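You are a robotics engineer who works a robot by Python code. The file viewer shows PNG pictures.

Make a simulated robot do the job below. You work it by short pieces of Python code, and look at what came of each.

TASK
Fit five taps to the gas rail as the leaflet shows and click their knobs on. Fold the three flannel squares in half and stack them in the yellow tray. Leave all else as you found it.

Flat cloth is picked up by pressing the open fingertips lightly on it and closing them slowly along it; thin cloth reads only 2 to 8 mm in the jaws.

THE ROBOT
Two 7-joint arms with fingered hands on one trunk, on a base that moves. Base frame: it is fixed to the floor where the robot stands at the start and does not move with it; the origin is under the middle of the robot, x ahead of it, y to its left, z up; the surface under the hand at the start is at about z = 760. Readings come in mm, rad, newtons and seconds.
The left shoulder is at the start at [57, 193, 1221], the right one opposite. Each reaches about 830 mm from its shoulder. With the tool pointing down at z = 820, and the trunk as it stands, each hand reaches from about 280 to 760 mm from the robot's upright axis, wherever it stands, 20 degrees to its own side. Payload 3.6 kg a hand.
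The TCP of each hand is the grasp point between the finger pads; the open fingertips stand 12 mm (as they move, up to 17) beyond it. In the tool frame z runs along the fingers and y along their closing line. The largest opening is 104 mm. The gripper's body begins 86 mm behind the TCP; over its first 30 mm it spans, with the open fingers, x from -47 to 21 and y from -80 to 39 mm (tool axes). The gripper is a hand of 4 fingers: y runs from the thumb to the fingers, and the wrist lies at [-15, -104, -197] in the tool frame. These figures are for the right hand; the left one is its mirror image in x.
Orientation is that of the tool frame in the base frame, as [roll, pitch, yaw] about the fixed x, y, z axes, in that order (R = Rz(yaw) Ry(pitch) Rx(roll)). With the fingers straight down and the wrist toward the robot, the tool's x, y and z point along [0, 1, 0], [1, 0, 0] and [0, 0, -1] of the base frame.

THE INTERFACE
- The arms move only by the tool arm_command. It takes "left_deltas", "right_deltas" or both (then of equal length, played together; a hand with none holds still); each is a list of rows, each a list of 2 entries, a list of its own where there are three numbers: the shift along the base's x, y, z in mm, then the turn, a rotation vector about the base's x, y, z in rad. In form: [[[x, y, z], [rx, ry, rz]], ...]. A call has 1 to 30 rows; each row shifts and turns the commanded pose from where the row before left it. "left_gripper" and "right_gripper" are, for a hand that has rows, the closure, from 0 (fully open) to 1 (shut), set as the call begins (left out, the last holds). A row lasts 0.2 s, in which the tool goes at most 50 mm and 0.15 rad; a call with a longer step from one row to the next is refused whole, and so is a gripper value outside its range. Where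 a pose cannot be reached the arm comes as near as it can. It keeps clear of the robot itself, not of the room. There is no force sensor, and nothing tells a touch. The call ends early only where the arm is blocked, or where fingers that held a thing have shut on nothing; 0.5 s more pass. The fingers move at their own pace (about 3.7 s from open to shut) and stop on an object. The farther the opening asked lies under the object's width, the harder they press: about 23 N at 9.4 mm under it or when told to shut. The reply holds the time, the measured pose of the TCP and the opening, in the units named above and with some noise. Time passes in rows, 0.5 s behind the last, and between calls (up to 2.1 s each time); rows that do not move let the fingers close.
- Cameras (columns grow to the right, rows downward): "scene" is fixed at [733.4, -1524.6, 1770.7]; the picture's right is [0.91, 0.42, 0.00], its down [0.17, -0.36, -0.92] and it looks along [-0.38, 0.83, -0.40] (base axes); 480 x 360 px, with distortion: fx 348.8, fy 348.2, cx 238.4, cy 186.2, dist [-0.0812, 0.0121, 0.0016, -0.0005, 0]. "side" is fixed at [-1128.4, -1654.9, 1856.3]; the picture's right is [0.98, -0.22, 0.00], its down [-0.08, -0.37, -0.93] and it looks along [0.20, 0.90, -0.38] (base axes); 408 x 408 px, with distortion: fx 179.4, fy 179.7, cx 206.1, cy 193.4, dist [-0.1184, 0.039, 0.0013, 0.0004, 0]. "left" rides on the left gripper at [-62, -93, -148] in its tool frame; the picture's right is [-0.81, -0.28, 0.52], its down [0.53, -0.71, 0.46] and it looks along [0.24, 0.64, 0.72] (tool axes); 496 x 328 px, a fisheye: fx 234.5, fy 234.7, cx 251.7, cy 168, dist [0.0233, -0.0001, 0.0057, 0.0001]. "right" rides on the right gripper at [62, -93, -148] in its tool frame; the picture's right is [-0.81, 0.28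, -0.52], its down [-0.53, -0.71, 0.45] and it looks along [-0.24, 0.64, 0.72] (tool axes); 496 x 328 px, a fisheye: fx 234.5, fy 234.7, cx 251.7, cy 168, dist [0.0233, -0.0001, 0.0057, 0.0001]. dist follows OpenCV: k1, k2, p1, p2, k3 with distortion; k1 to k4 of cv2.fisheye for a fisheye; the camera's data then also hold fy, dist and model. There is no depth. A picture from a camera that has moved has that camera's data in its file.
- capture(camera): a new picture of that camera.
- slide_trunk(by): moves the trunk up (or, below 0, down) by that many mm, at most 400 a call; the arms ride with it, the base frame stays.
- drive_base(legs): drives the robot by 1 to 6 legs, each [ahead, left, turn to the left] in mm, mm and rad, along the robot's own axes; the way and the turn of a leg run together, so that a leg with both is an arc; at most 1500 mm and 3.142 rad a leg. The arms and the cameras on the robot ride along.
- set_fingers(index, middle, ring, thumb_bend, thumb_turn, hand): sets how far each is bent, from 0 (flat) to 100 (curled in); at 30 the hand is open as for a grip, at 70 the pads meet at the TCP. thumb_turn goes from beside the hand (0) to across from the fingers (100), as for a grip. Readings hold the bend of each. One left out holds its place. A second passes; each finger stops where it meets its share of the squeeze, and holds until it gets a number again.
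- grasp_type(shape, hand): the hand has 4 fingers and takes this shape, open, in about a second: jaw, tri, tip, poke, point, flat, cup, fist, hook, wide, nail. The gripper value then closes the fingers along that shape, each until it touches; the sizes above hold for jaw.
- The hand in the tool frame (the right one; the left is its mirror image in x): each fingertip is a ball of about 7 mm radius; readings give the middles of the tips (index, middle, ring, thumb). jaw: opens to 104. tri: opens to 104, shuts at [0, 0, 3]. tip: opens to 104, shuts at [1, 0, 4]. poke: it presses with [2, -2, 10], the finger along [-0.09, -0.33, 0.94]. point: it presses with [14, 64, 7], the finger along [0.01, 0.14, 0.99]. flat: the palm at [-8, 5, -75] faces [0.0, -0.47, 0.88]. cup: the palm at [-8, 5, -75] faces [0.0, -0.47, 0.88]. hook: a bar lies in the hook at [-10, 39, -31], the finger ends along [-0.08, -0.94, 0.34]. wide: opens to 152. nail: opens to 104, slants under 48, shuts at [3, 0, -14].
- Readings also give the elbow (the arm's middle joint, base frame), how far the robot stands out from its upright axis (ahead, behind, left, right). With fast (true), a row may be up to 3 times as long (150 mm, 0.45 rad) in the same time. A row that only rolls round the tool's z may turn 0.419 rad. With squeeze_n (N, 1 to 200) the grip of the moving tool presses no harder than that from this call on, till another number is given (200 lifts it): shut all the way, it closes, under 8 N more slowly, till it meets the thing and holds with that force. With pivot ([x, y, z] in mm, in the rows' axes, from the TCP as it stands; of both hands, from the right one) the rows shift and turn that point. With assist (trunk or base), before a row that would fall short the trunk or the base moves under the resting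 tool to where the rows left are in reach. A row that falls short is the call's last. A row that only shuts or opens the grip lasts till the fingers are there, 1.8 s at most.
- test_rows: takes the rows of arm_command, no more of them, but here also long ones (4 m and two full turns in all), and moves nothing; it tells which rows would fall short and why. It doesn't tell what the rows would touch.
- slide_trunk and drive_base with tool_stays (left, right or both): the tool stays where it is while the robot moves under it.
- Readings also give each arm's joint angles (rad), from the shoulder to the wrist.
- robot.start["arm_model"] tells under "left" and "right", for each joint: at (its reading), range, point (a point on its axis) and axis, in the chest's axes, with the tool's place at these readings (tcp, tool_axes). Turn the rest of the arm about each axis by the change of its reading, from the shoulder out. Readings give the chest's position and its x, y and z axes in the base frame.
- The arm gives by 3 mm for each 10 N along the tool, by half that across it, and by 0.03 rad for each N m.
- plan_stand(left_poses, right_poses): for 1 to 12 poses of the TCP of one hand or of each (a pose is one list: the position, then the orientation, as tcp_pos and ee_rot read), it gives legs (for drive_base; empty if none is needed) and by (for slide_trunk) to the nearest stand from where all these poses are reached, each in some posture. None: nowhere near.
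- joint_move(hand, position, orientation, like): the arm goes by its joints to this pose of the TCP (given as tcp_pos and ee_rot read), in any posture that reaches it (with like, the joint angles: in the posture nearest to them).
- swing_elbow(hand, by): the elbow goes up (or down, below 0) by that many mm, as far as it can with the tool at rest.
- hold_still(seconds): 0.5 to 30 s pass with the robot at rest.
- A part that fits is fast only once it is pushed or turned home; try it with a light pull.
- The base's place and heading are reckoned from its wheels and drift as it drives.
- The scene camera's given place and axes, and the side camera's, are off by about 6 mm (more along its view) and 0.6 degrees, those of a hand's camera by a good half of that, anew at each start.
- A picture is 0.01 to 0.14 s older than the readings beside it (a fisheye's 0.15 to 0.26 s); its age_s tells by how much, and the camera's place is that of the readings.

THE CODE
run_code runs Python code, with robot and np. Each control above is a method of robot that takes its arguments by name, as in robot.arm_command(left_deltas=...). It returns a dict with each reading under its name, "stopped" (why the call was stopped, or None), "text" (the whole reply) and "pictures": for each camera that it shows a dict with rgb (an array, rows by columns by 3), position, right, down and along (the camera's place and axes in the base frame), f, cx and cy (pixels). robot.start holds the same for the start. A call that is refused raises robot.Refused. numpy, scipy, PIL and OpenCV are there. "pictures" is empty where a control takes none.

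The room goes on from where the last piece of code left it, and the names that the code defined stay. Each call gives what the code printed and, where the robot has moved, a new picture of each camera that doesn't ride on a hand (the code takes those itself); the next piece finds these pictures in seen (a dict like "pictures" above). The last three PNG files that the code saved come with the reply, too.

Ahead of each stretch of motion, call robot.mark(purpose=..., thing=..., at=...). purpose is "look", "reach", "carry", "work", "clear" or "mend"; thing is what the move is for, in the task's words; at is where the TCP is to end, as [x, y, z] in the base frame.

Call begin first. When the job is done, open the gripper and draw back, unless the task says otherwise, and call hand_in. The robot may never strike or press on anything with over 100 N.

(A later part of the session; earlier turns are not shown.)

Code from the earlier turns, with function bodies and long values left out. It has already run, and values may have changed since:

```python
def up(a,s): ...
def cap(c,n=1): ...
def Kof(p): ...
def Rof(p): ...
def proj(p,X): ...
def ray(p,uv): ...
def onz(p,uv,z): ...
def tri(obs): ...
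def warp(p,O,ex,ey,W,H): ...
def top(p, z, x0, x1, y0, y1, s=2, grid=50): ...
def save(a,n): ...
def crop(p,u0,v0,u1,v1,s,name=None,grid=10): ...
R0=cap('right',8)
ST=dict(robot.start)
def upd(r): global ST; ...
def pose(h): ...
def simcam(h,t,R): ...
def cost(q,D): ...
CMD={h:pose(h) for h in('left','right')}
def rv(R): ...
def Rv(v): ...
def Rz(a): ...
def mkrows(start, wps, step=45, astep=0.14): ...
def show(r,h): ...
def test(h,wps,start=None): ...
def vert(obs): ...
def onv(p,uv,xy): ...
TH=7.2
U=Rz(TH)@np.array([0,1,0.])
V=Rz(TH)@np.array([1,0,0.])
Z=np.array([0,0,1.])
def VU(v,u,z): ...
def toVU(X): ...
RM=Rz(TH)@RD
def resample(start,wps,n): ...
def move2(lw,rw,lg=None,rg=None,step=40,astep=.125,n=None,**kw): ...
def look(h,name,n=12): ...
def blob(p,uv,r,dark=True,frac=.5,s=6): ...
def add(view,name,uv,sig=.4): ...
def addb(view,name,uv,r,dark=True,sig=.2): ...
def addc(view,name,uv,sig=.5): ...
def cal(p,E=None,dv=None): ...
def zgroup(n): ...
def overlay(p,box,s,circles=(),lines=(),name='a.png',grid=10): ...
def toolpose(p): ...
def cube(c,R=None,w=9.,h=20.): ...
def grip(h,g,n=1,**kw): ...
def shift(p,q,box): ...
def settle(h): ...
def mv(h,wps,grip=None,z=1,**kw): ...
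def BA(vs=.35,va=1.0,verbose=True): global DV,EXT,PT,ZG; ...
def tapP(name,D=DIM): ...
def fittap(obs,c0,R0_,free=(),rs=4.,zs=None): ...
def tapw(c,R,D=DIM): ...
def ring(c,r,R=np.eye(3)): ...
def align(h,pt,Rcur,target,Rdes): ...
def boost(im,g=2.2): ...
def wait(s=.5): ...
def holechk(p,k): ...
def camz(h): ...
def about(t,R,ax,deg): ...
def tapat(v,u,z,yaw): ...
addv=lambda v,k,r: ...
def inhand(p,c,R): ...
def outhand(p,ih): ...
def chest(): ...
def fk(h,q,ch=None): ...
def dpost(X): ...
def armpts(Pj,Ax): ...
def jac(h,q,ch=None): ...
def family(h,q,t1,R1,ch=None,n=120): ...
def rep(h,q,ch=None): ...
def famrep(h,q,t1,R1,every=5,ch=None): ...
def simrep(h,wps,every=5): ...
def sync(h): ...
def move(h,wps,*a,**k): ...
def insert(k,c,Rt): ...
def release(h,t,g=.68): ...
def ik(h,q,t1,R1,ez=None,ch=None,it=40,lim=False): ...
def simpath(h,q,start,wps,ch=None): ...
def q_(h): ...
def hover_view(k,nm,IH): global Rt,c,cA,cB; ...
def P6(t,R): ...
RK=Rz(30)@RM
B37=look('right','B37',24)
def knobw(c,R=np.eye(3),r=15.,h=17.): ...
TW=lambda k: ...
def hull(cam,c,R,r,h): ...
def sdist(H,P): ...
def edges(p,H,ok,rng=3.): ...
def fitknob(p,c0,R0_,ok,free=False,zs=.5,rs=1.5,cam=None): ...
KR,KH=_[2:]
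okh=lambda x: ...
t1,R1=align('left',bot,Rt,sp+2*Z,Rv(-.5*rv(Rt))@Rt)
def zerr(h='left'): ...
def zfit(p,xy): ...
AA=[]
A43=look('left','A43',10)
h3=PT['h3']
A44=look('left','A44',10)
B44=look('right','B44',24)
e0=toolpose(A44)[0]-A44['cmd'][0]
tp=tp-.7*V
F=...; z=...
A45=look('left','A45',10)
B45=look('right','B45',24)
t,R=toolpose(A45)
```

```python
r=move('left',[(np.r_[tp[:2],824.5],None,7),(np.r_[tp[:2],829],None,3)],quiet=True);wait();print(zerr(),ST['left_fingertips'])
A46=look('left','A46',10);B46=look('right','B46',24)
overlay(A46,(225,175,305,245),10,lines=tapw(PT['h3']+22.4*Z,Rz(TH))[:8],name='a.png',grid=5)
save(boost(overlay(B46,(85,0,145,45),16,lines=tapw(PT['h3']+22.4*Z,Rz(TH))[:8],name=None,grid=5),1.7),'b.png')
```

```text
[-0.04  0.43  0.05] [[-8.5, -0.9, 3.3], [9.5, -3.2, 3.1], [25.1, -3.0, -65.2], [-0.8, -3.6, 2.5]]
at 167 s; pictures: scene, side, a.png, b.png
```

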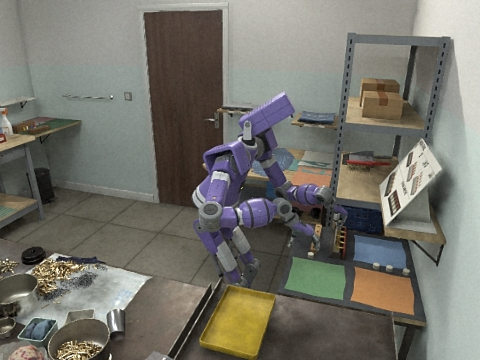

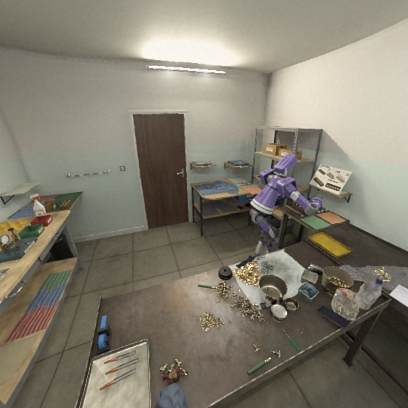

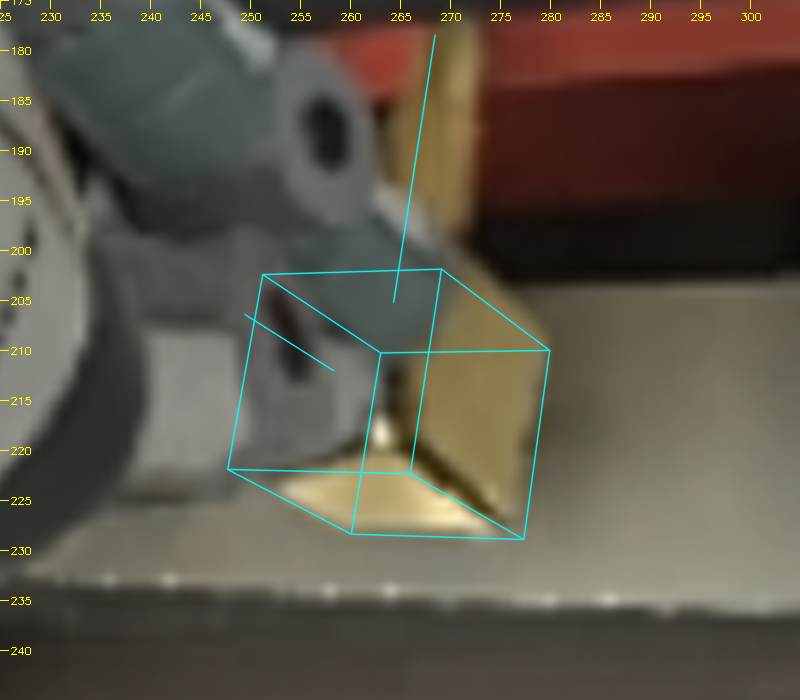

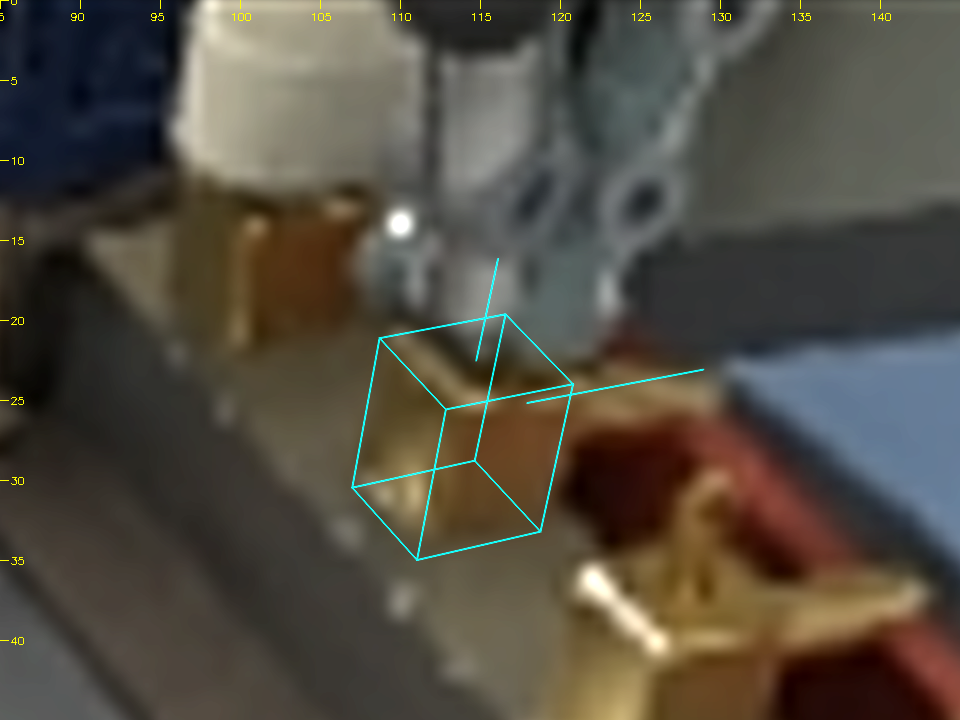

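```python
robot.mark(purpose='clear',thing='tap 3',at=list(np.r_[tp[:2],850]))
r=move('left',[(np.r_[tp[:2],827.5],None)],grip=.58,quiet=True);grip('left',.58)
k0=PT['k0'];tk=k0*[1,1,0]+774.2*Z-1.2*V+1.2*U
w=[(np.r_[tp[:2],848]-3*V,None,12),(VU(505,40,850),Rz(20)@RM),(tk+35*Z,RM),(tk,RM,15)]
simrep('left',w);print(test('left',w).split('\n')[0])
robot.mark(purpose='reach',thing='knob 2',at=list(tk))
r=move('left',w);grip('left',1.0)
A47=look('left','A47',16);B47=look('right','B47',16)
c,Rt,_a,_b=fitknob(A47,k0,np.eye(3),okh,zs=.2,rs=.5);IK=inhand(A47,c,Rt);print(IK[0])
overlay(A47,(215,170,305,250),10,lines=knobw(c,h=18),name='a.png',grid=5)
```

```text
left t=168.4 stopped: None tcp [542.6 165.7 828.4] err [ 1.41 -0.25  0.9 ] rot err [-0.06  0.07 -0.  ] grip 43.8
[[-7.9, 28.9, 3.8], [10.0, 28.4, 4.0], [25.1, -6.6, -56.1], [-0.5, -30.2, 2.8]]
min clr 142 at 0/24 end elbow [190. 138. 930.] clr 289 q [ 0.72 -0.03 -0.9   1.59 -0.32 -1.47  1.02]
every row is in reach
left t=171.2 stopped: None tcp [454.2 -67.6 774.4] err [ 1.45 -0.02  0.2 ] rot err [-0.1  -0.1  -0.08] grip 43.7
left t=172.9 stopped: None tcp [454.2 -67.4 774.5] err [1.45 0.18 0.3 ] rot err [-0.1  -0.1  -0.08] grip 20.3
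[[-9.2, 16.0, 3.7], [8.7, 16.7, 4.3], [25.1, -7.2, -61.0], [-0.5, -19.0, 2.0]]
knob top [ 444.57 -123.35  777.99] bottom [ 444.62 -123.39  759.85] tilt [-0.13 -0.15  0.  ] r,h 14.86 18.13 n 43 rms 0.15
[ 0.88  2.07 -3.93]
at 173 s; pictures: scene, side, a.png
```

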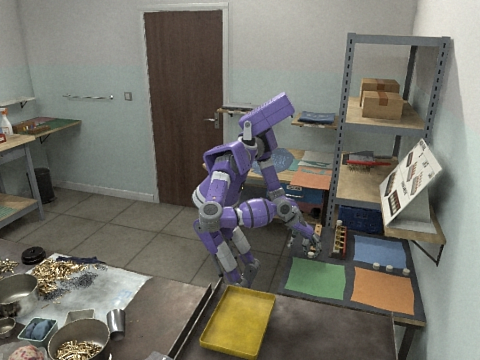

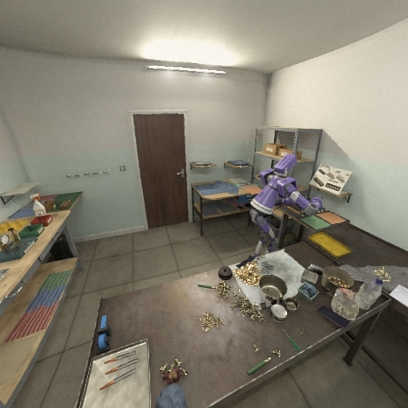

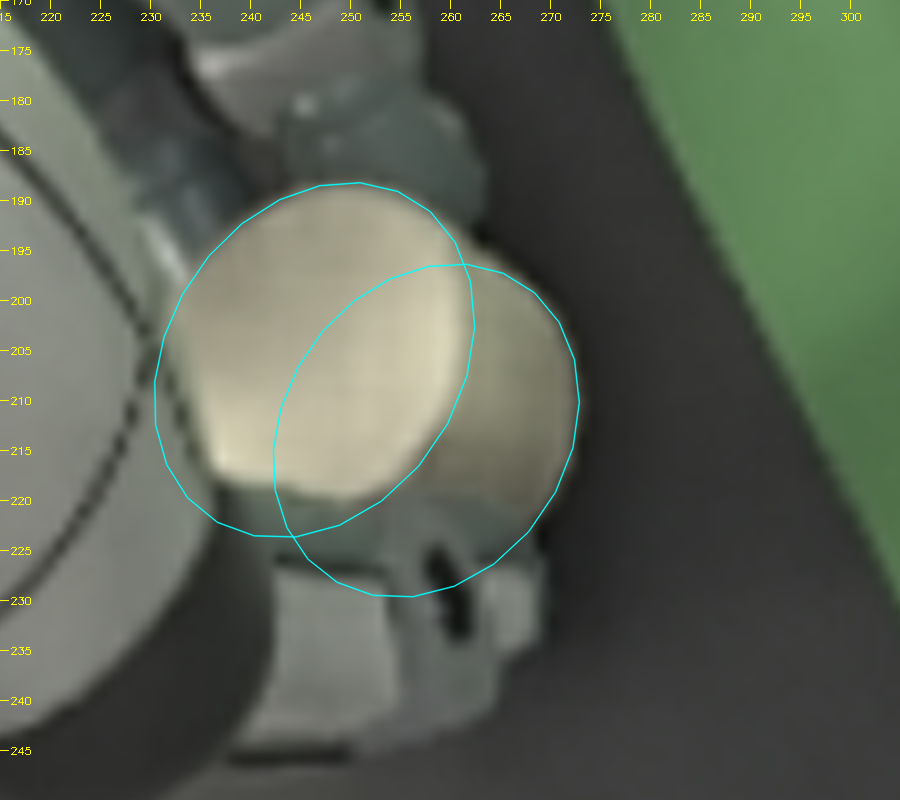

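```python
def knob_hover(nm,IK,hole,h='left'):
    global c,Rt,e0
    A=look(h,'A'+nm,16);print(ST[h+'_fingertips'],rep(h,q_(h)))
    c,Rt=outhand(A,IK);c,Rt,_a,_b=fitknob(A,c,Rt,okh,zs=.4,rs=1.5);e0=toolpose(A)[0]-A['cmd'][0];print('hole',toVU(hole))
    W=tapw(hole+22.4*Z,Rz(TH))[:8]
    save(np.hstack([overlay(A,(225,165,305,250),9,lines=knobw(c,Rt,h=18)+W,name=None,grid=5),crop(A,225,165,305,250,9,None,5)]),'a.png')
    return A
robot.mark(purpose='carry',thing='knob 2',at=list(PT['h3']+43*Z))
t=CMD['left'][0];tgt=PT['h3']*[1,1,0]+849*Z-RM@IK[0]*[1,1,0]-1.5*V+1.2*U
w=[(t+16*Z,None,16),(t+50*Z+10*V+25*U,None),(VU(510,70,853),None),(tgt+3*Z-12*V,None),(tgt,None)]
simrep('left',w)
r=move('left',w);wait()
A48=knob_hover('48',IK,PT['h3']);B48=look('right','B48',24)
save(boost(overlay(B48,(85,0,145,45),16,lines=knobw(c,Rt,h=18)+tapw(PT['h3']+22.4*Z,Rz(TH))[:8],name=None,grid=5),1.7),'b.png')
```

```text
min clr 97 at 20/21 end elbow [239. 292. 972.] clr 97 q [ 0.84  0.47 -0.55  1.81  0.21 -1.43  0.72]
left t=175.2 stopped: None tcp [542.9 166.9 849.6] err [1.57 0.75 0.6 ] rot err [-0.11 -0.04 -0.08] grip 20.0
[[-8.6, 16.4, 4.2], [7.4, 17.3, 3.8], [25.1, -4.3, -66.1], [0.1, -20.8, 3.3]] elbow [239. 291. 972.] clr 95 q [ 0.84  0.46 -0.54  1.8   0.22 -1.42  0.71]
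knob top [560.41  97.9  853.1 ] bottom [561.36  97.37 835.  ] tilt [-1.52 -2.88  0.  ] r,h 14.86 18.13 n 43 rms 0.16
hole [561.45  96.67 792.15]
at 176 s; pictures: scene, side, a.png, b.png
```

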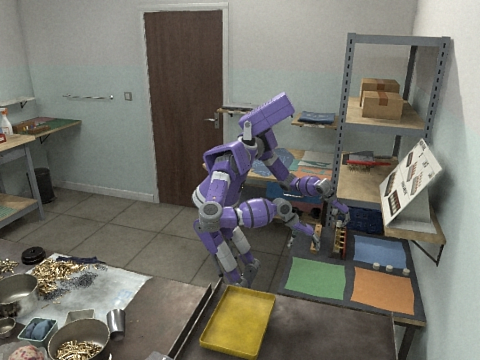

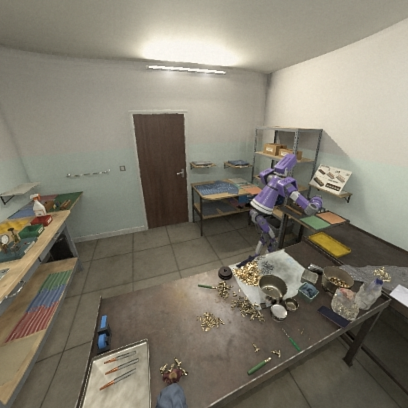

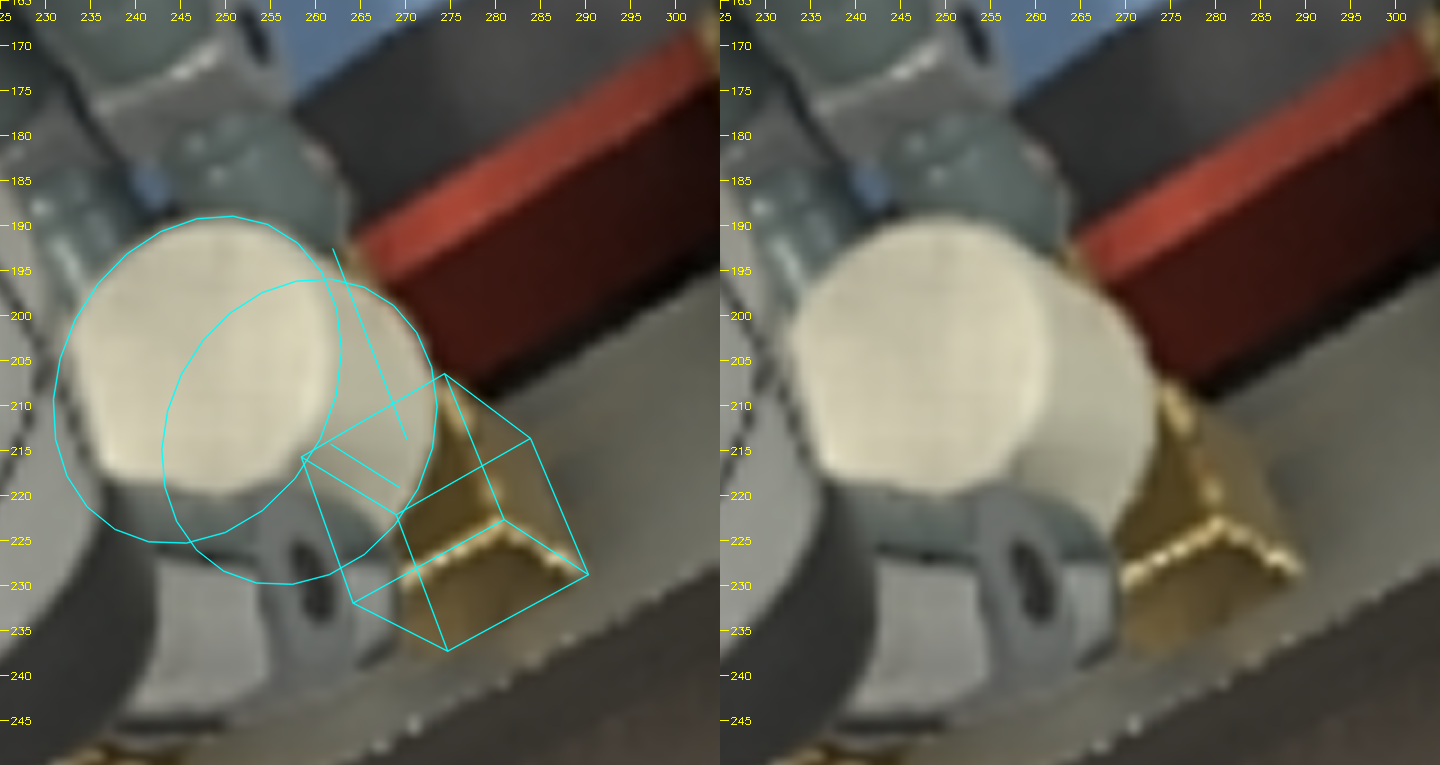

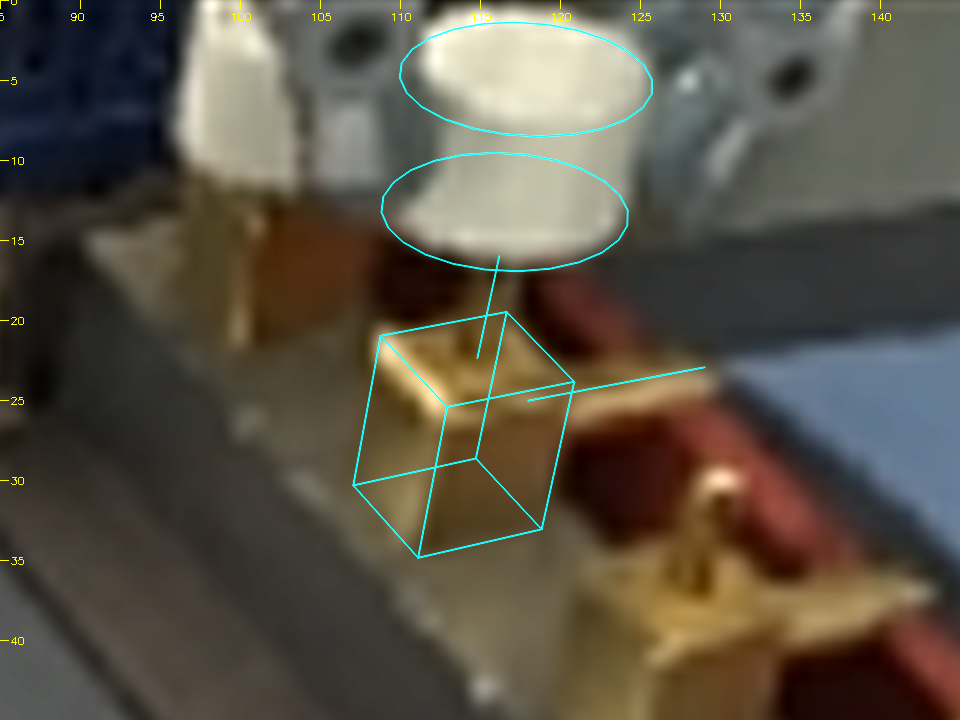

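```python
def click(hole,sp_off=0*U,dmax=29.5,h='left'):
    global t1
    sp=hole+37*Z+sp_off;bot=c-Rt@Z*KH
    t1,R1=align(h,bot,Rt,sp+2*Z,Rv(-.5*rv(Rt))@Rt)
    robot.mark(purpose='work',thing='knob',at=list(t1-14*Z))
    r=move(h,[(t1,R1,2.5),(t1-7*Z,None,2.4)],quiet=True);e=zerr(h);print('entry',e)
    if e[2]>1.8: print('not on');return False
    r=move(h,[(t1-(dmax+2)*Z-.05*dmax*V,None,4)],quiet=True);wait();e=zerr(h);print('press',e,'F',round((e[2]+.3)/.3),'hand depth',dmax-e[2])
    A=look(h,'P',8);zp=zfit(A,hole);print('knob at',zp)
    d0=dmax-e[2]-1.6   # about the unloaded depth
    r=move(h,[(t1-(d0-4+2)*Z-.5*V,None,6)],quiet=True);wait();e=zerr(h);A2=look(h,'Q',8);print('pull',e,zfit(A2,hole))
    W=tapw(hole+22.4*Z,Rz(TH))[:8]
    save(np.hstack([overlay(p,(235,175,300,245),10,lines=W,name=None,grid=5) for p in (A,A2)]),'a.png')
    return t1-(d0+2)*Z-.5*V
ks=click(PT['h3'],.2*U)
B49=look('right','B49',24)
save(boost(overlay(B49,(85,0,145,45),16,lines=tapw(PT['h3']+22.4*Z,Rz(TH))[:8],name=None,grid=5),1.7),'b.png')
```

```text
entry [ 0.46 -0.54  3.04]
not on
at 177 s; pictures: scene, side, b.png
```

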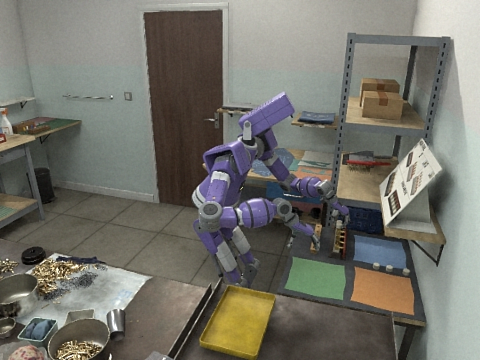

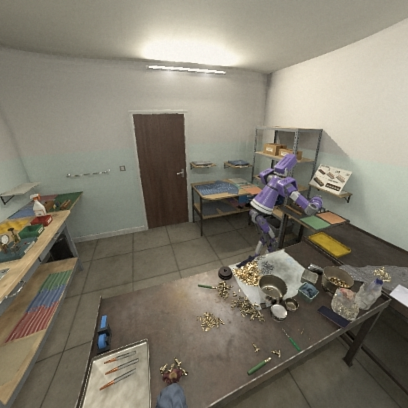

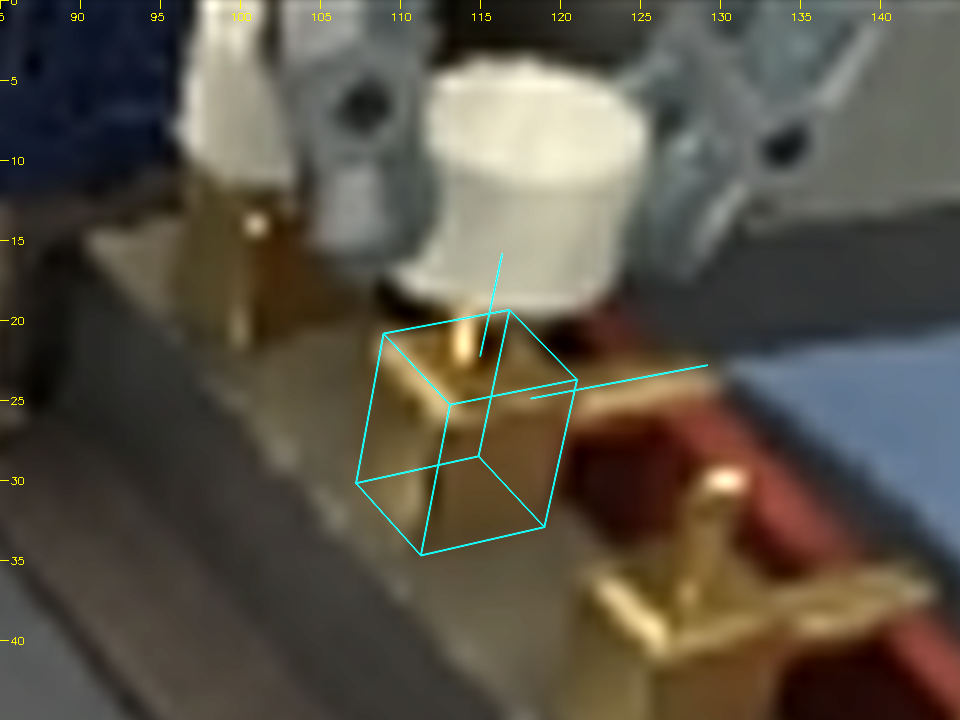

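```python
A49=look('left','A49',16)
c49,R49,_a,_b=fitknob(A49,PT['h3']+(37+17.3)*Z,np.eye(3),okh,zs=.5,rs=2.)
okB=lambda x:(x[0]>113 and x[0]<124 and (x[1]<7 or x[1]>17))
_=fitknob(B49,c49,R49,okB,zs=.3,rs=.3)
W=lambda k:tapw(PT['h%d'%k]+22.4*Z,Rz(TH))
save(np.hstack([overlay(p,(255,185,300,245),15,lines=W(3)[:8],name=None,grid=5) for p in (A48,A49)]),'a.png')
overlay(A48,(295,115,385,215),11,lines=W(2)+W(1),name='b.png',grid=5)
overlay(A44,(245,175,300,245),14,lines=W(3)[:8],name='c.png',grid=5)
```

```text
knob top [561.14  96.48 846.42] bottom [561.43  96.52 828.29] tilt [ 0.11 -0.9   0.  ] r,h 14.86 18.13 n 42 rms 0.14
knob top [562.42  98.55 846.44] bottom [562.7   98.6  828.31] tilt [ 0.04 -0.    0.  ] r,h 14.86 18.13 n 15 rms 0.21
at 177 s; pictures: a.png, b.png, c.png
```

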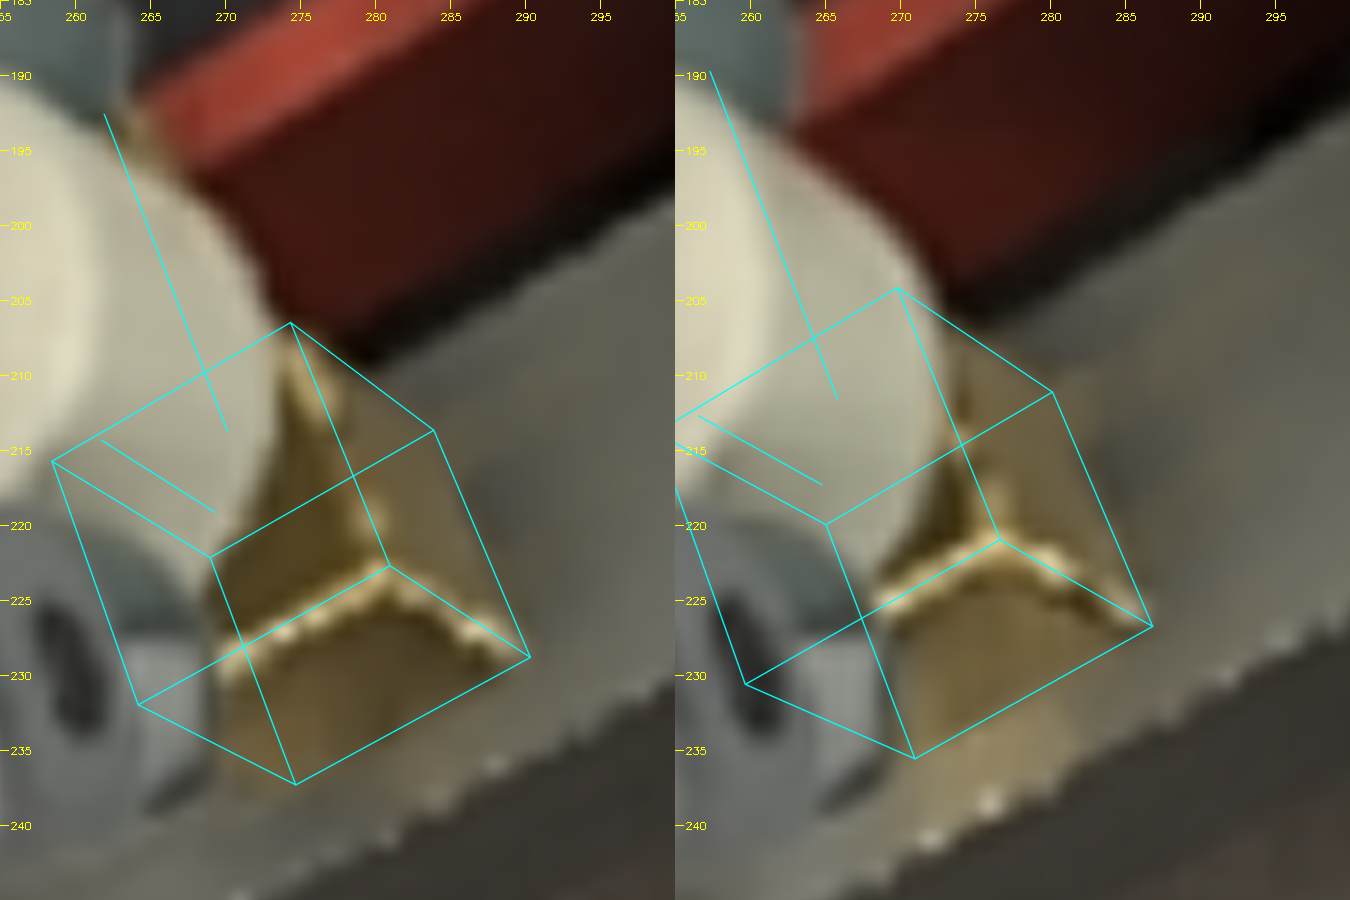

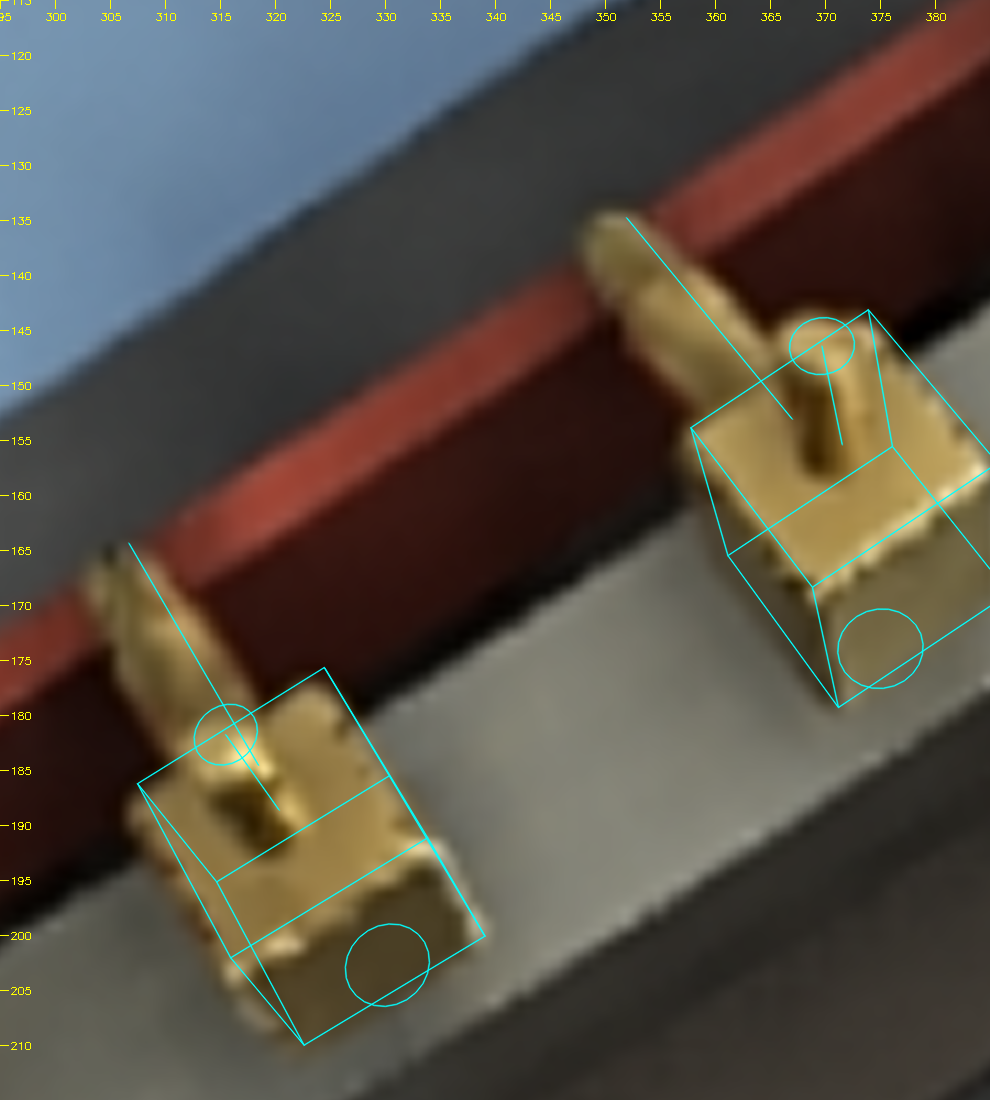

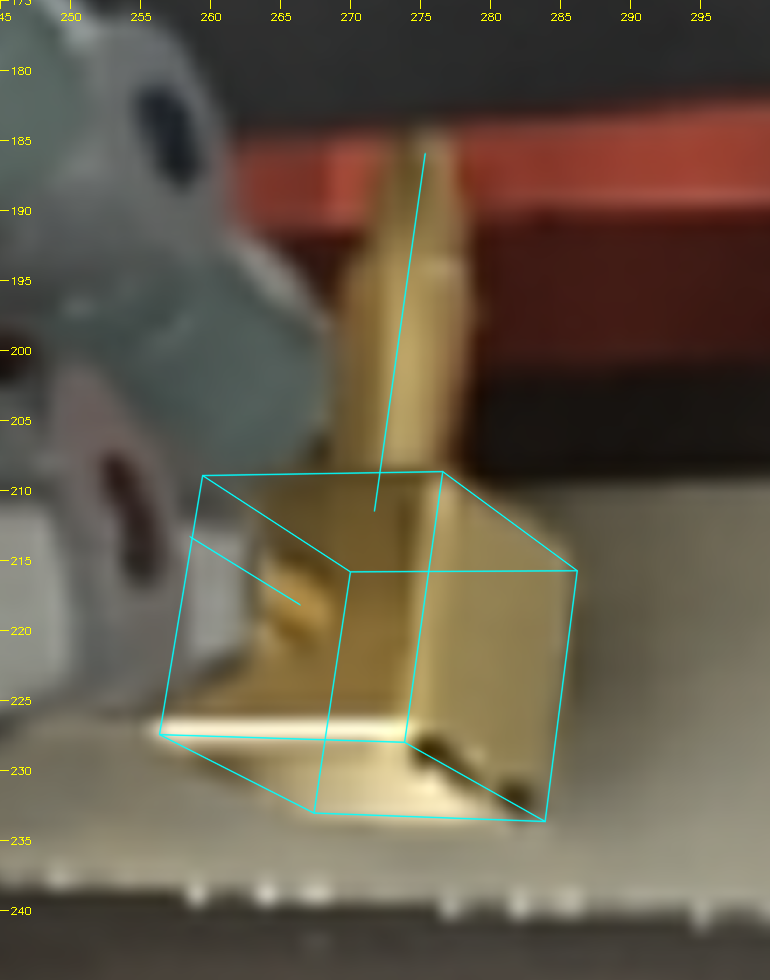

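```python
t1=t1+1.3*U+.1*V
r=move('left',[(t1-1.3*U-2.5*Z,None,5),(t1-2.5*Z,None,1),(t1-7*Z,None,2.3)],quiet=True);e=zerr();print(e)
```

```text
[ 0.33 -1.08  3.29]
at 179 s; pictures: scene, side
```

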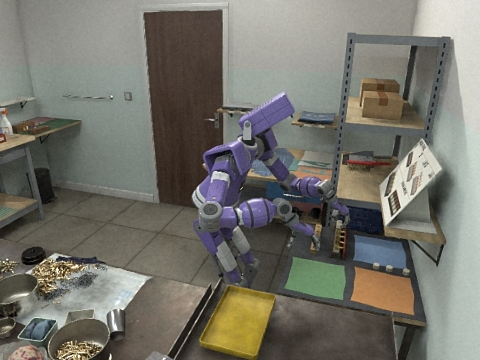

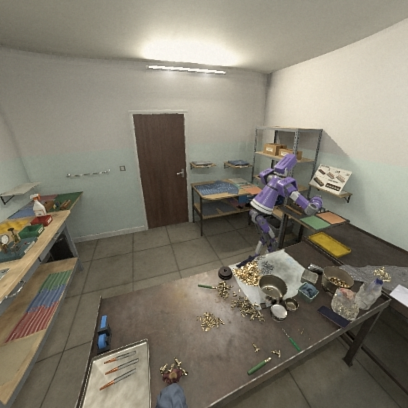

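```python
wait()
A50=look('left','A50',24);B50=look('right','B50',48)
c50,R50,_a,_b=fitknob(A50,PT['h3']+(37+17.3)*Z,np.eye(3),okh,zs=.5,rs=2.)
cB=cal(B50)
for k,uv in [(2,(130.2,30.1))]: print(proj(cB,PT['h%d'%k]+37*Z))
save(boost(np.hstack([overlay(B50,(102,0,132,38),24,lines=knobw(c50,R50,h=18.1)+W(3)[:7]+W(3)[9:],name=None,grid=5),crop(B50,102,0,132,38,24,None,5)]),1.5),'b.png')
save(boost(np.hstack([overlay(B37,(102,0,132,38),24,lines=W(3)[:7]+W(3)[9:],name=None,grid=5),overlay(B47,(102,0,132,38),24,lines=W(3)[:7]+W(3)[9:],name=None,grid=5)]),1.5),'c.png')
overlay(A50,(225,175,300,245),14,lines=knobw(c50,R50,h=18.1)+W(3)[:7],name='a.png',grid=5)
```

```text
knob top [560.96  97.37 846.42] bottom [561.29  97.46 828.29] tilt [ 0.3  -1.05  0.  ] r,h 14.86 18.13 n 42 rms 0.19
[[130.15  29.92]]
at 179 s; pictures: scene, side, b.png, c.png, a.png
```

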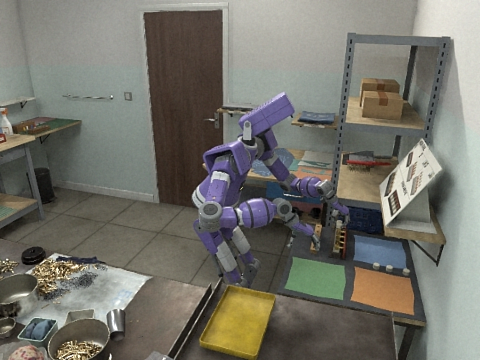

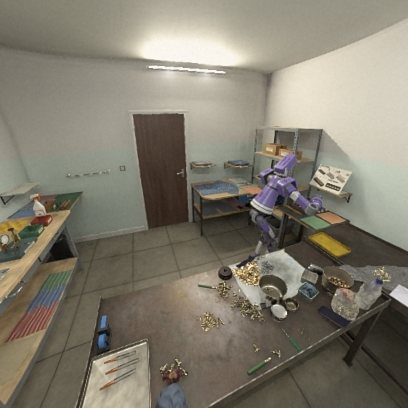

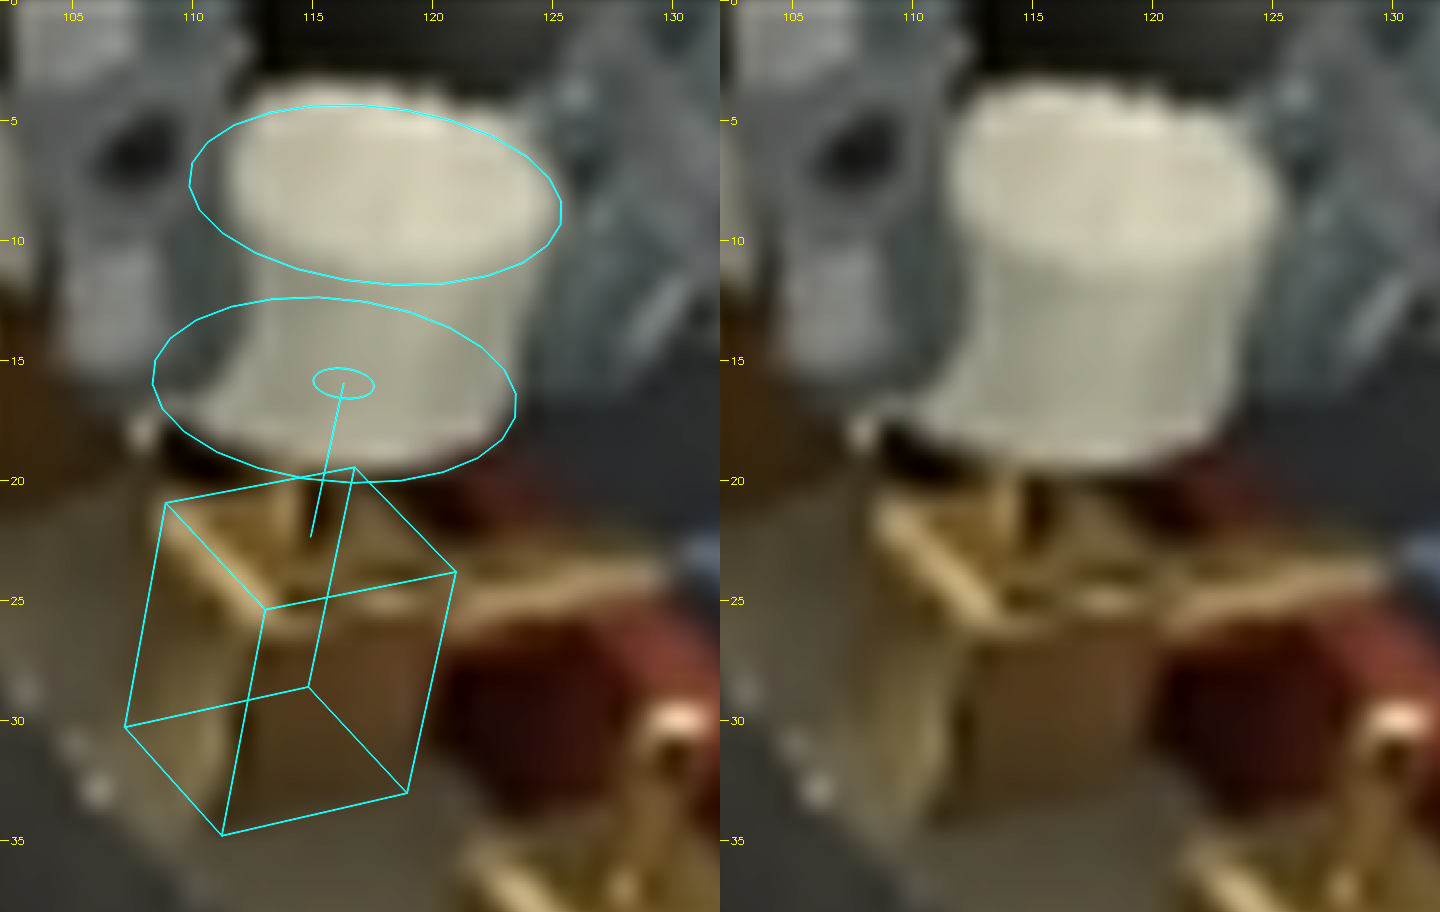

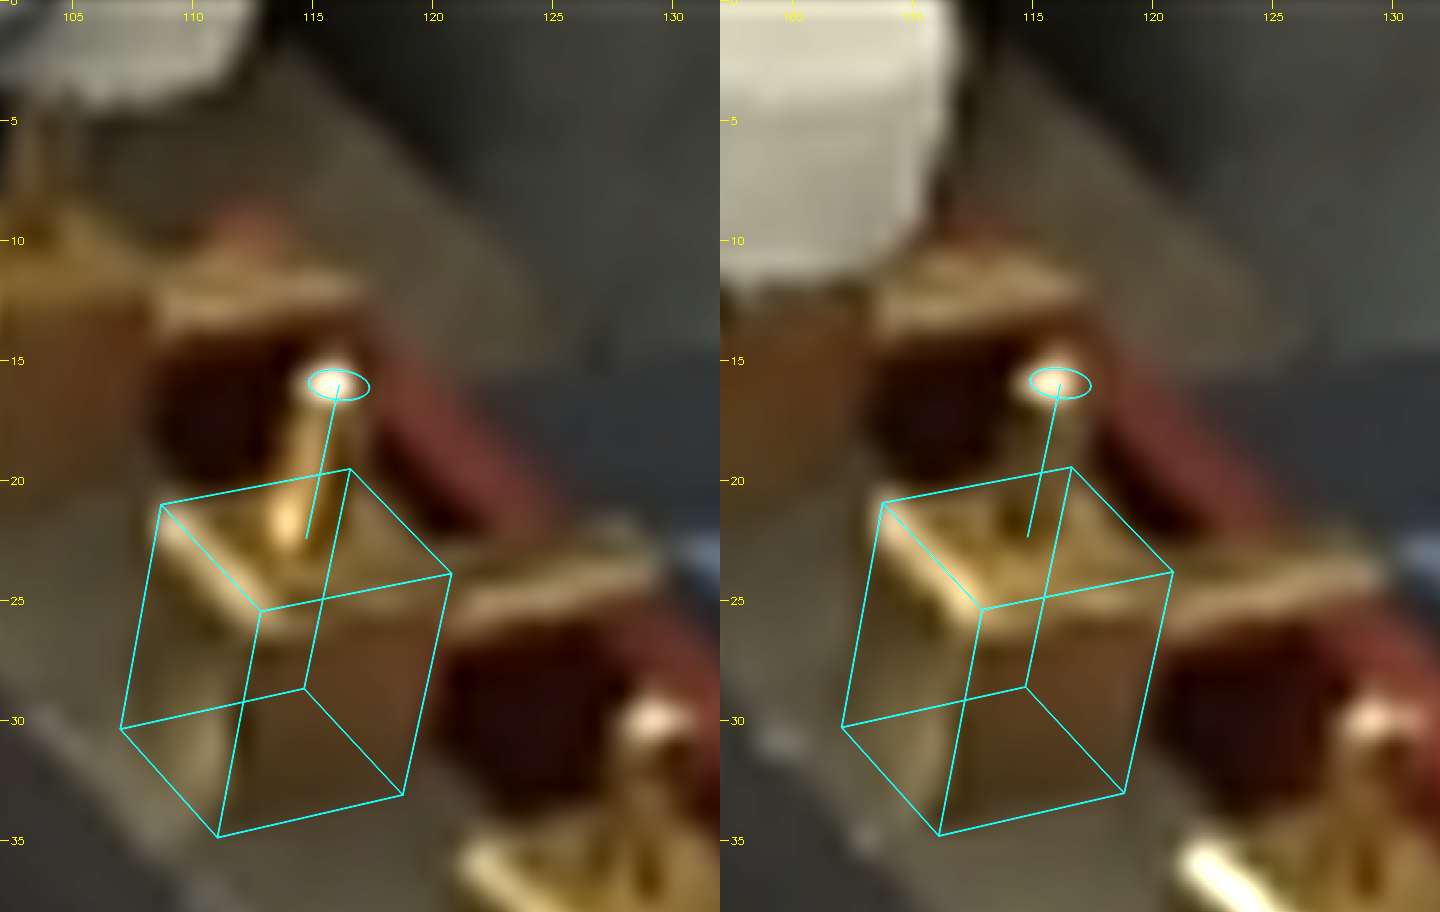

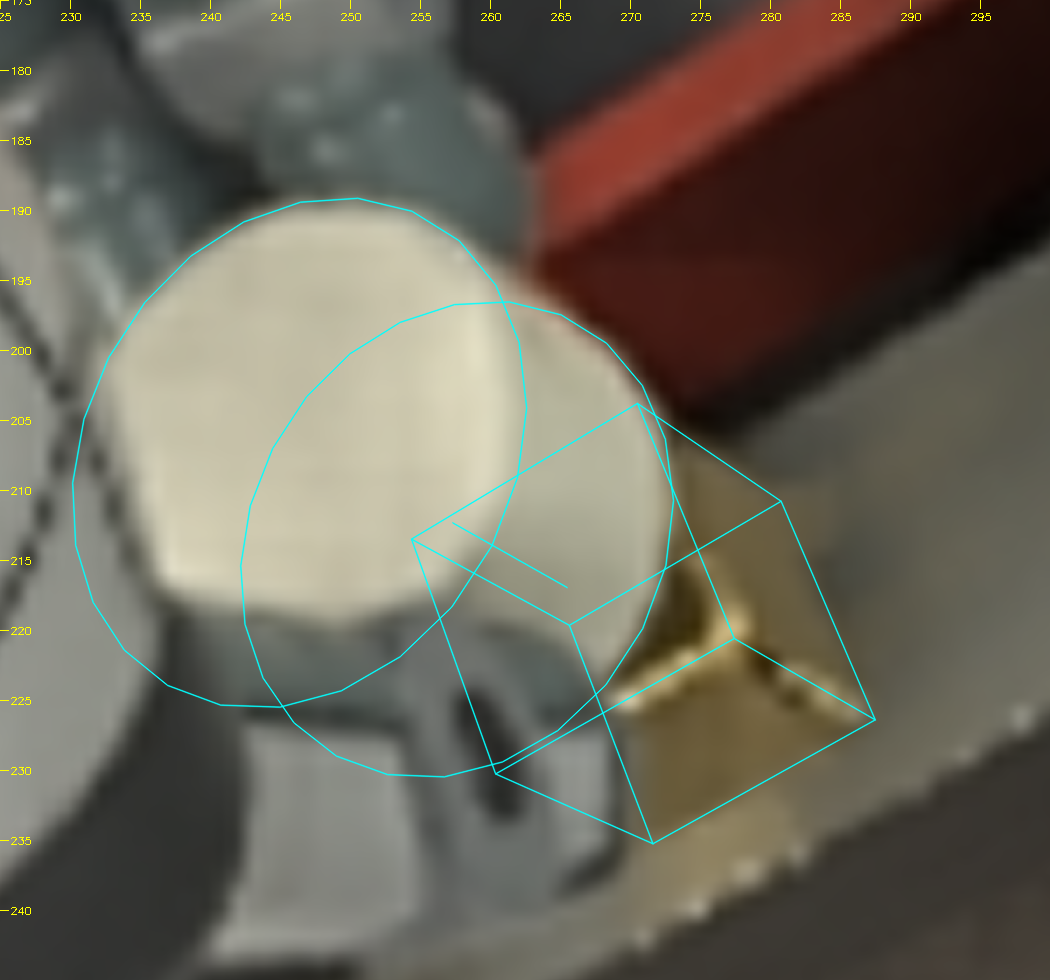

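```python
t1=t1+1.3*V
r=move('left',[(t1-1.3*V-1.5*Z,None,6),(t1-1.5*Z,None,1),(t1-7*Z,None,2.0)],quiet=True);e=zerr();print(e)
```

```text
[ 0.27 -0.82  0.37]
at 181 s; pictures: scene, side
```

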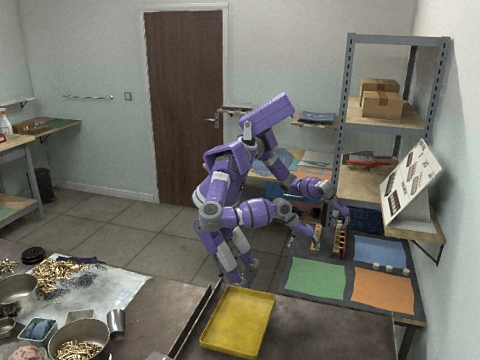

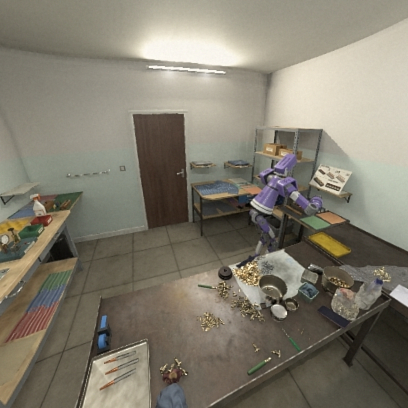

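```python
def press(hole,dmax=30.,h='left'):
    r=move(h,[(t1-12*Z,None,3),(t1-(dmax+2)*Z-.05*dmax*V,None,4)],quiet=True);wait();e=zerr(h);print('press',e,'F',round((e[2]+.3)/.3),'hand depth',dmax-e[2])
    A=look(h,'P',8);zp=zfit(A,hole);print('knob at',zp)
    d0=dmax-e[2]-1.8   # about the unloaded depth
    r=move(h,[(t1-(d0-4+2)*Z-.5*V,None,6)],quiet=True);wait();e=zerr(h);A2=look(h,'Q',8);print('pull',e,zfit(A2,hole))
    W=tapw(hole+22.4*Z,Rz(TH))[:8]
    save(np.hstack([overlay(p,(235,175,300,245),10,lines=W,name=None,grid=5) for p in (A,A2)]),'a.png')
    return t1-(d0+2)*Z-.5*V
ks=press(PT['h3'])
B51=look('right','B51',24)
save(boost(overlay(B51,(85,0,145,45),16,lines=tapw(PT['h3']+22.4*Z,Rz(TH))[:8],name=None,grid=5),1.7),'b.png')
```

```text
press [ 2.48 -1.41 13.99] F 48 hand depth 16.010904145427276
knob at [843.59  -0.31   0.88]
pull [ 0.48 -0.54  0.28] [846.72  -0.4    0.85]
at 185 s; pictures: scene, side, a.png, b.png
```

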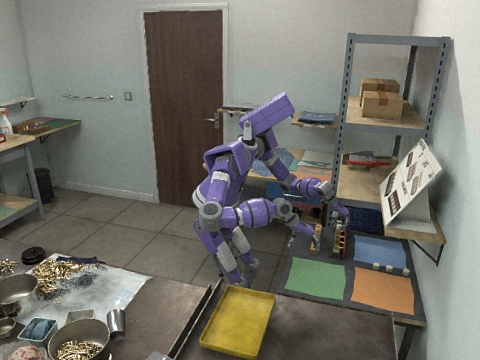

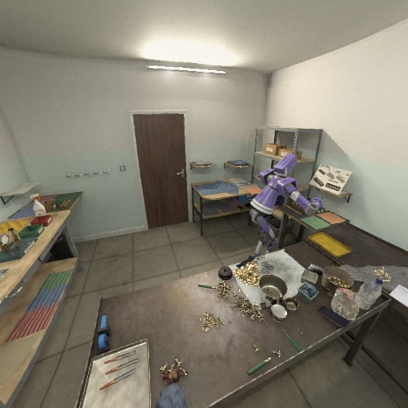

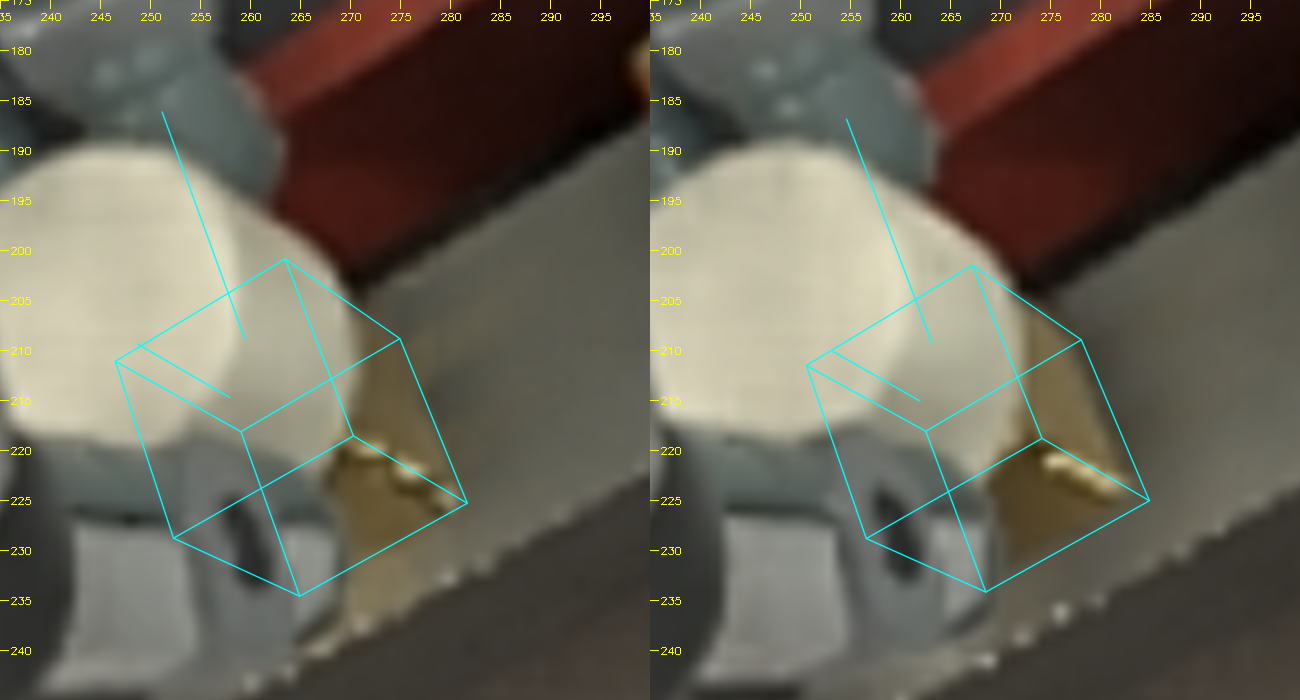

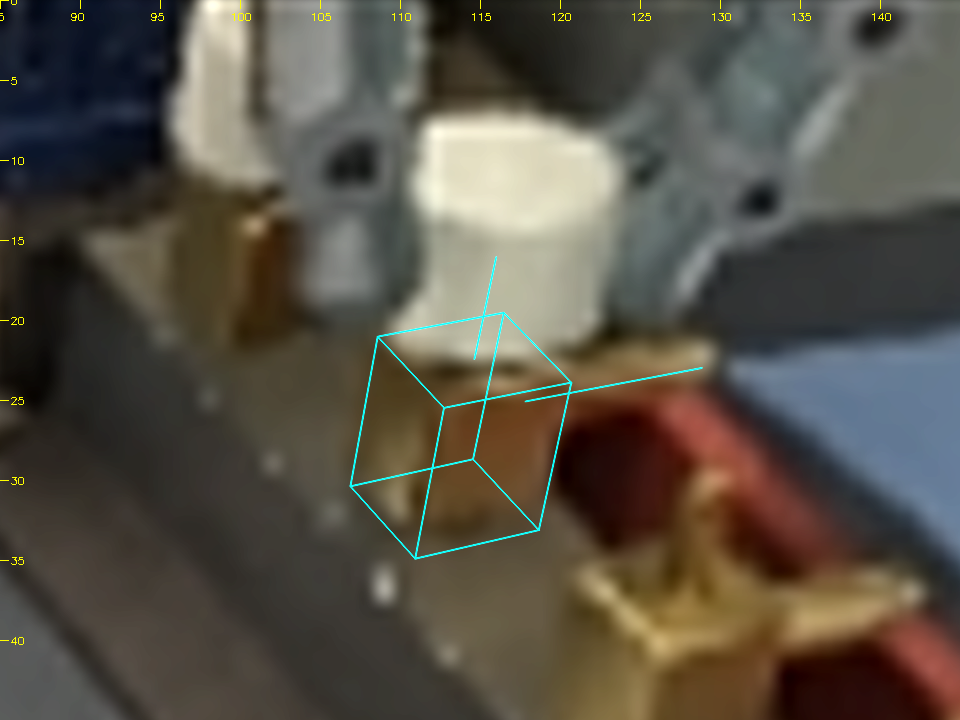

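```python
r=move('left',[(ks-3*Z,None,3.5)],quiet=True);print(zerr())
robot.mark(purpose='clear',thing='knob 2',at=list(ks+30*Z))
release('left',ks,.56)
r=move('left',[(ks+28*Z,None,14)])
A52=look('left','A52',12);B52=look('right','B52',24);S2=cap('scene',12);S2['h']='scene'
crop(B52,330,0,495,110,7,'a.png',10);crop(R0,280,0,410,75,9,'b.png',10);crop(S2,370,205,460,290,11,'c.png',10)
```

```text
[ 0.77 -0.64  3.06]
left t=186.9 stopped: None tcp [543.8 166.7 829.7] err [ 1.19 -0.21  0.68] rot err [ 0.14  0.04 -0.13] grip 46.5
[[-8.4, 29.4, 4.0], [7.4, 29.2, 2.9], [24.7, -6.3, -55.5], [0.0, -30.8, 3.0]]
left t=187.8 stopped: None tcp [544.  167.7 857.9] err [1.39 0.79 0.88] rot err [ 0.14  0.04 -0.13] grip 46.8
at 188 s; pictures: scene, side, a.png, b.png, c.png
```

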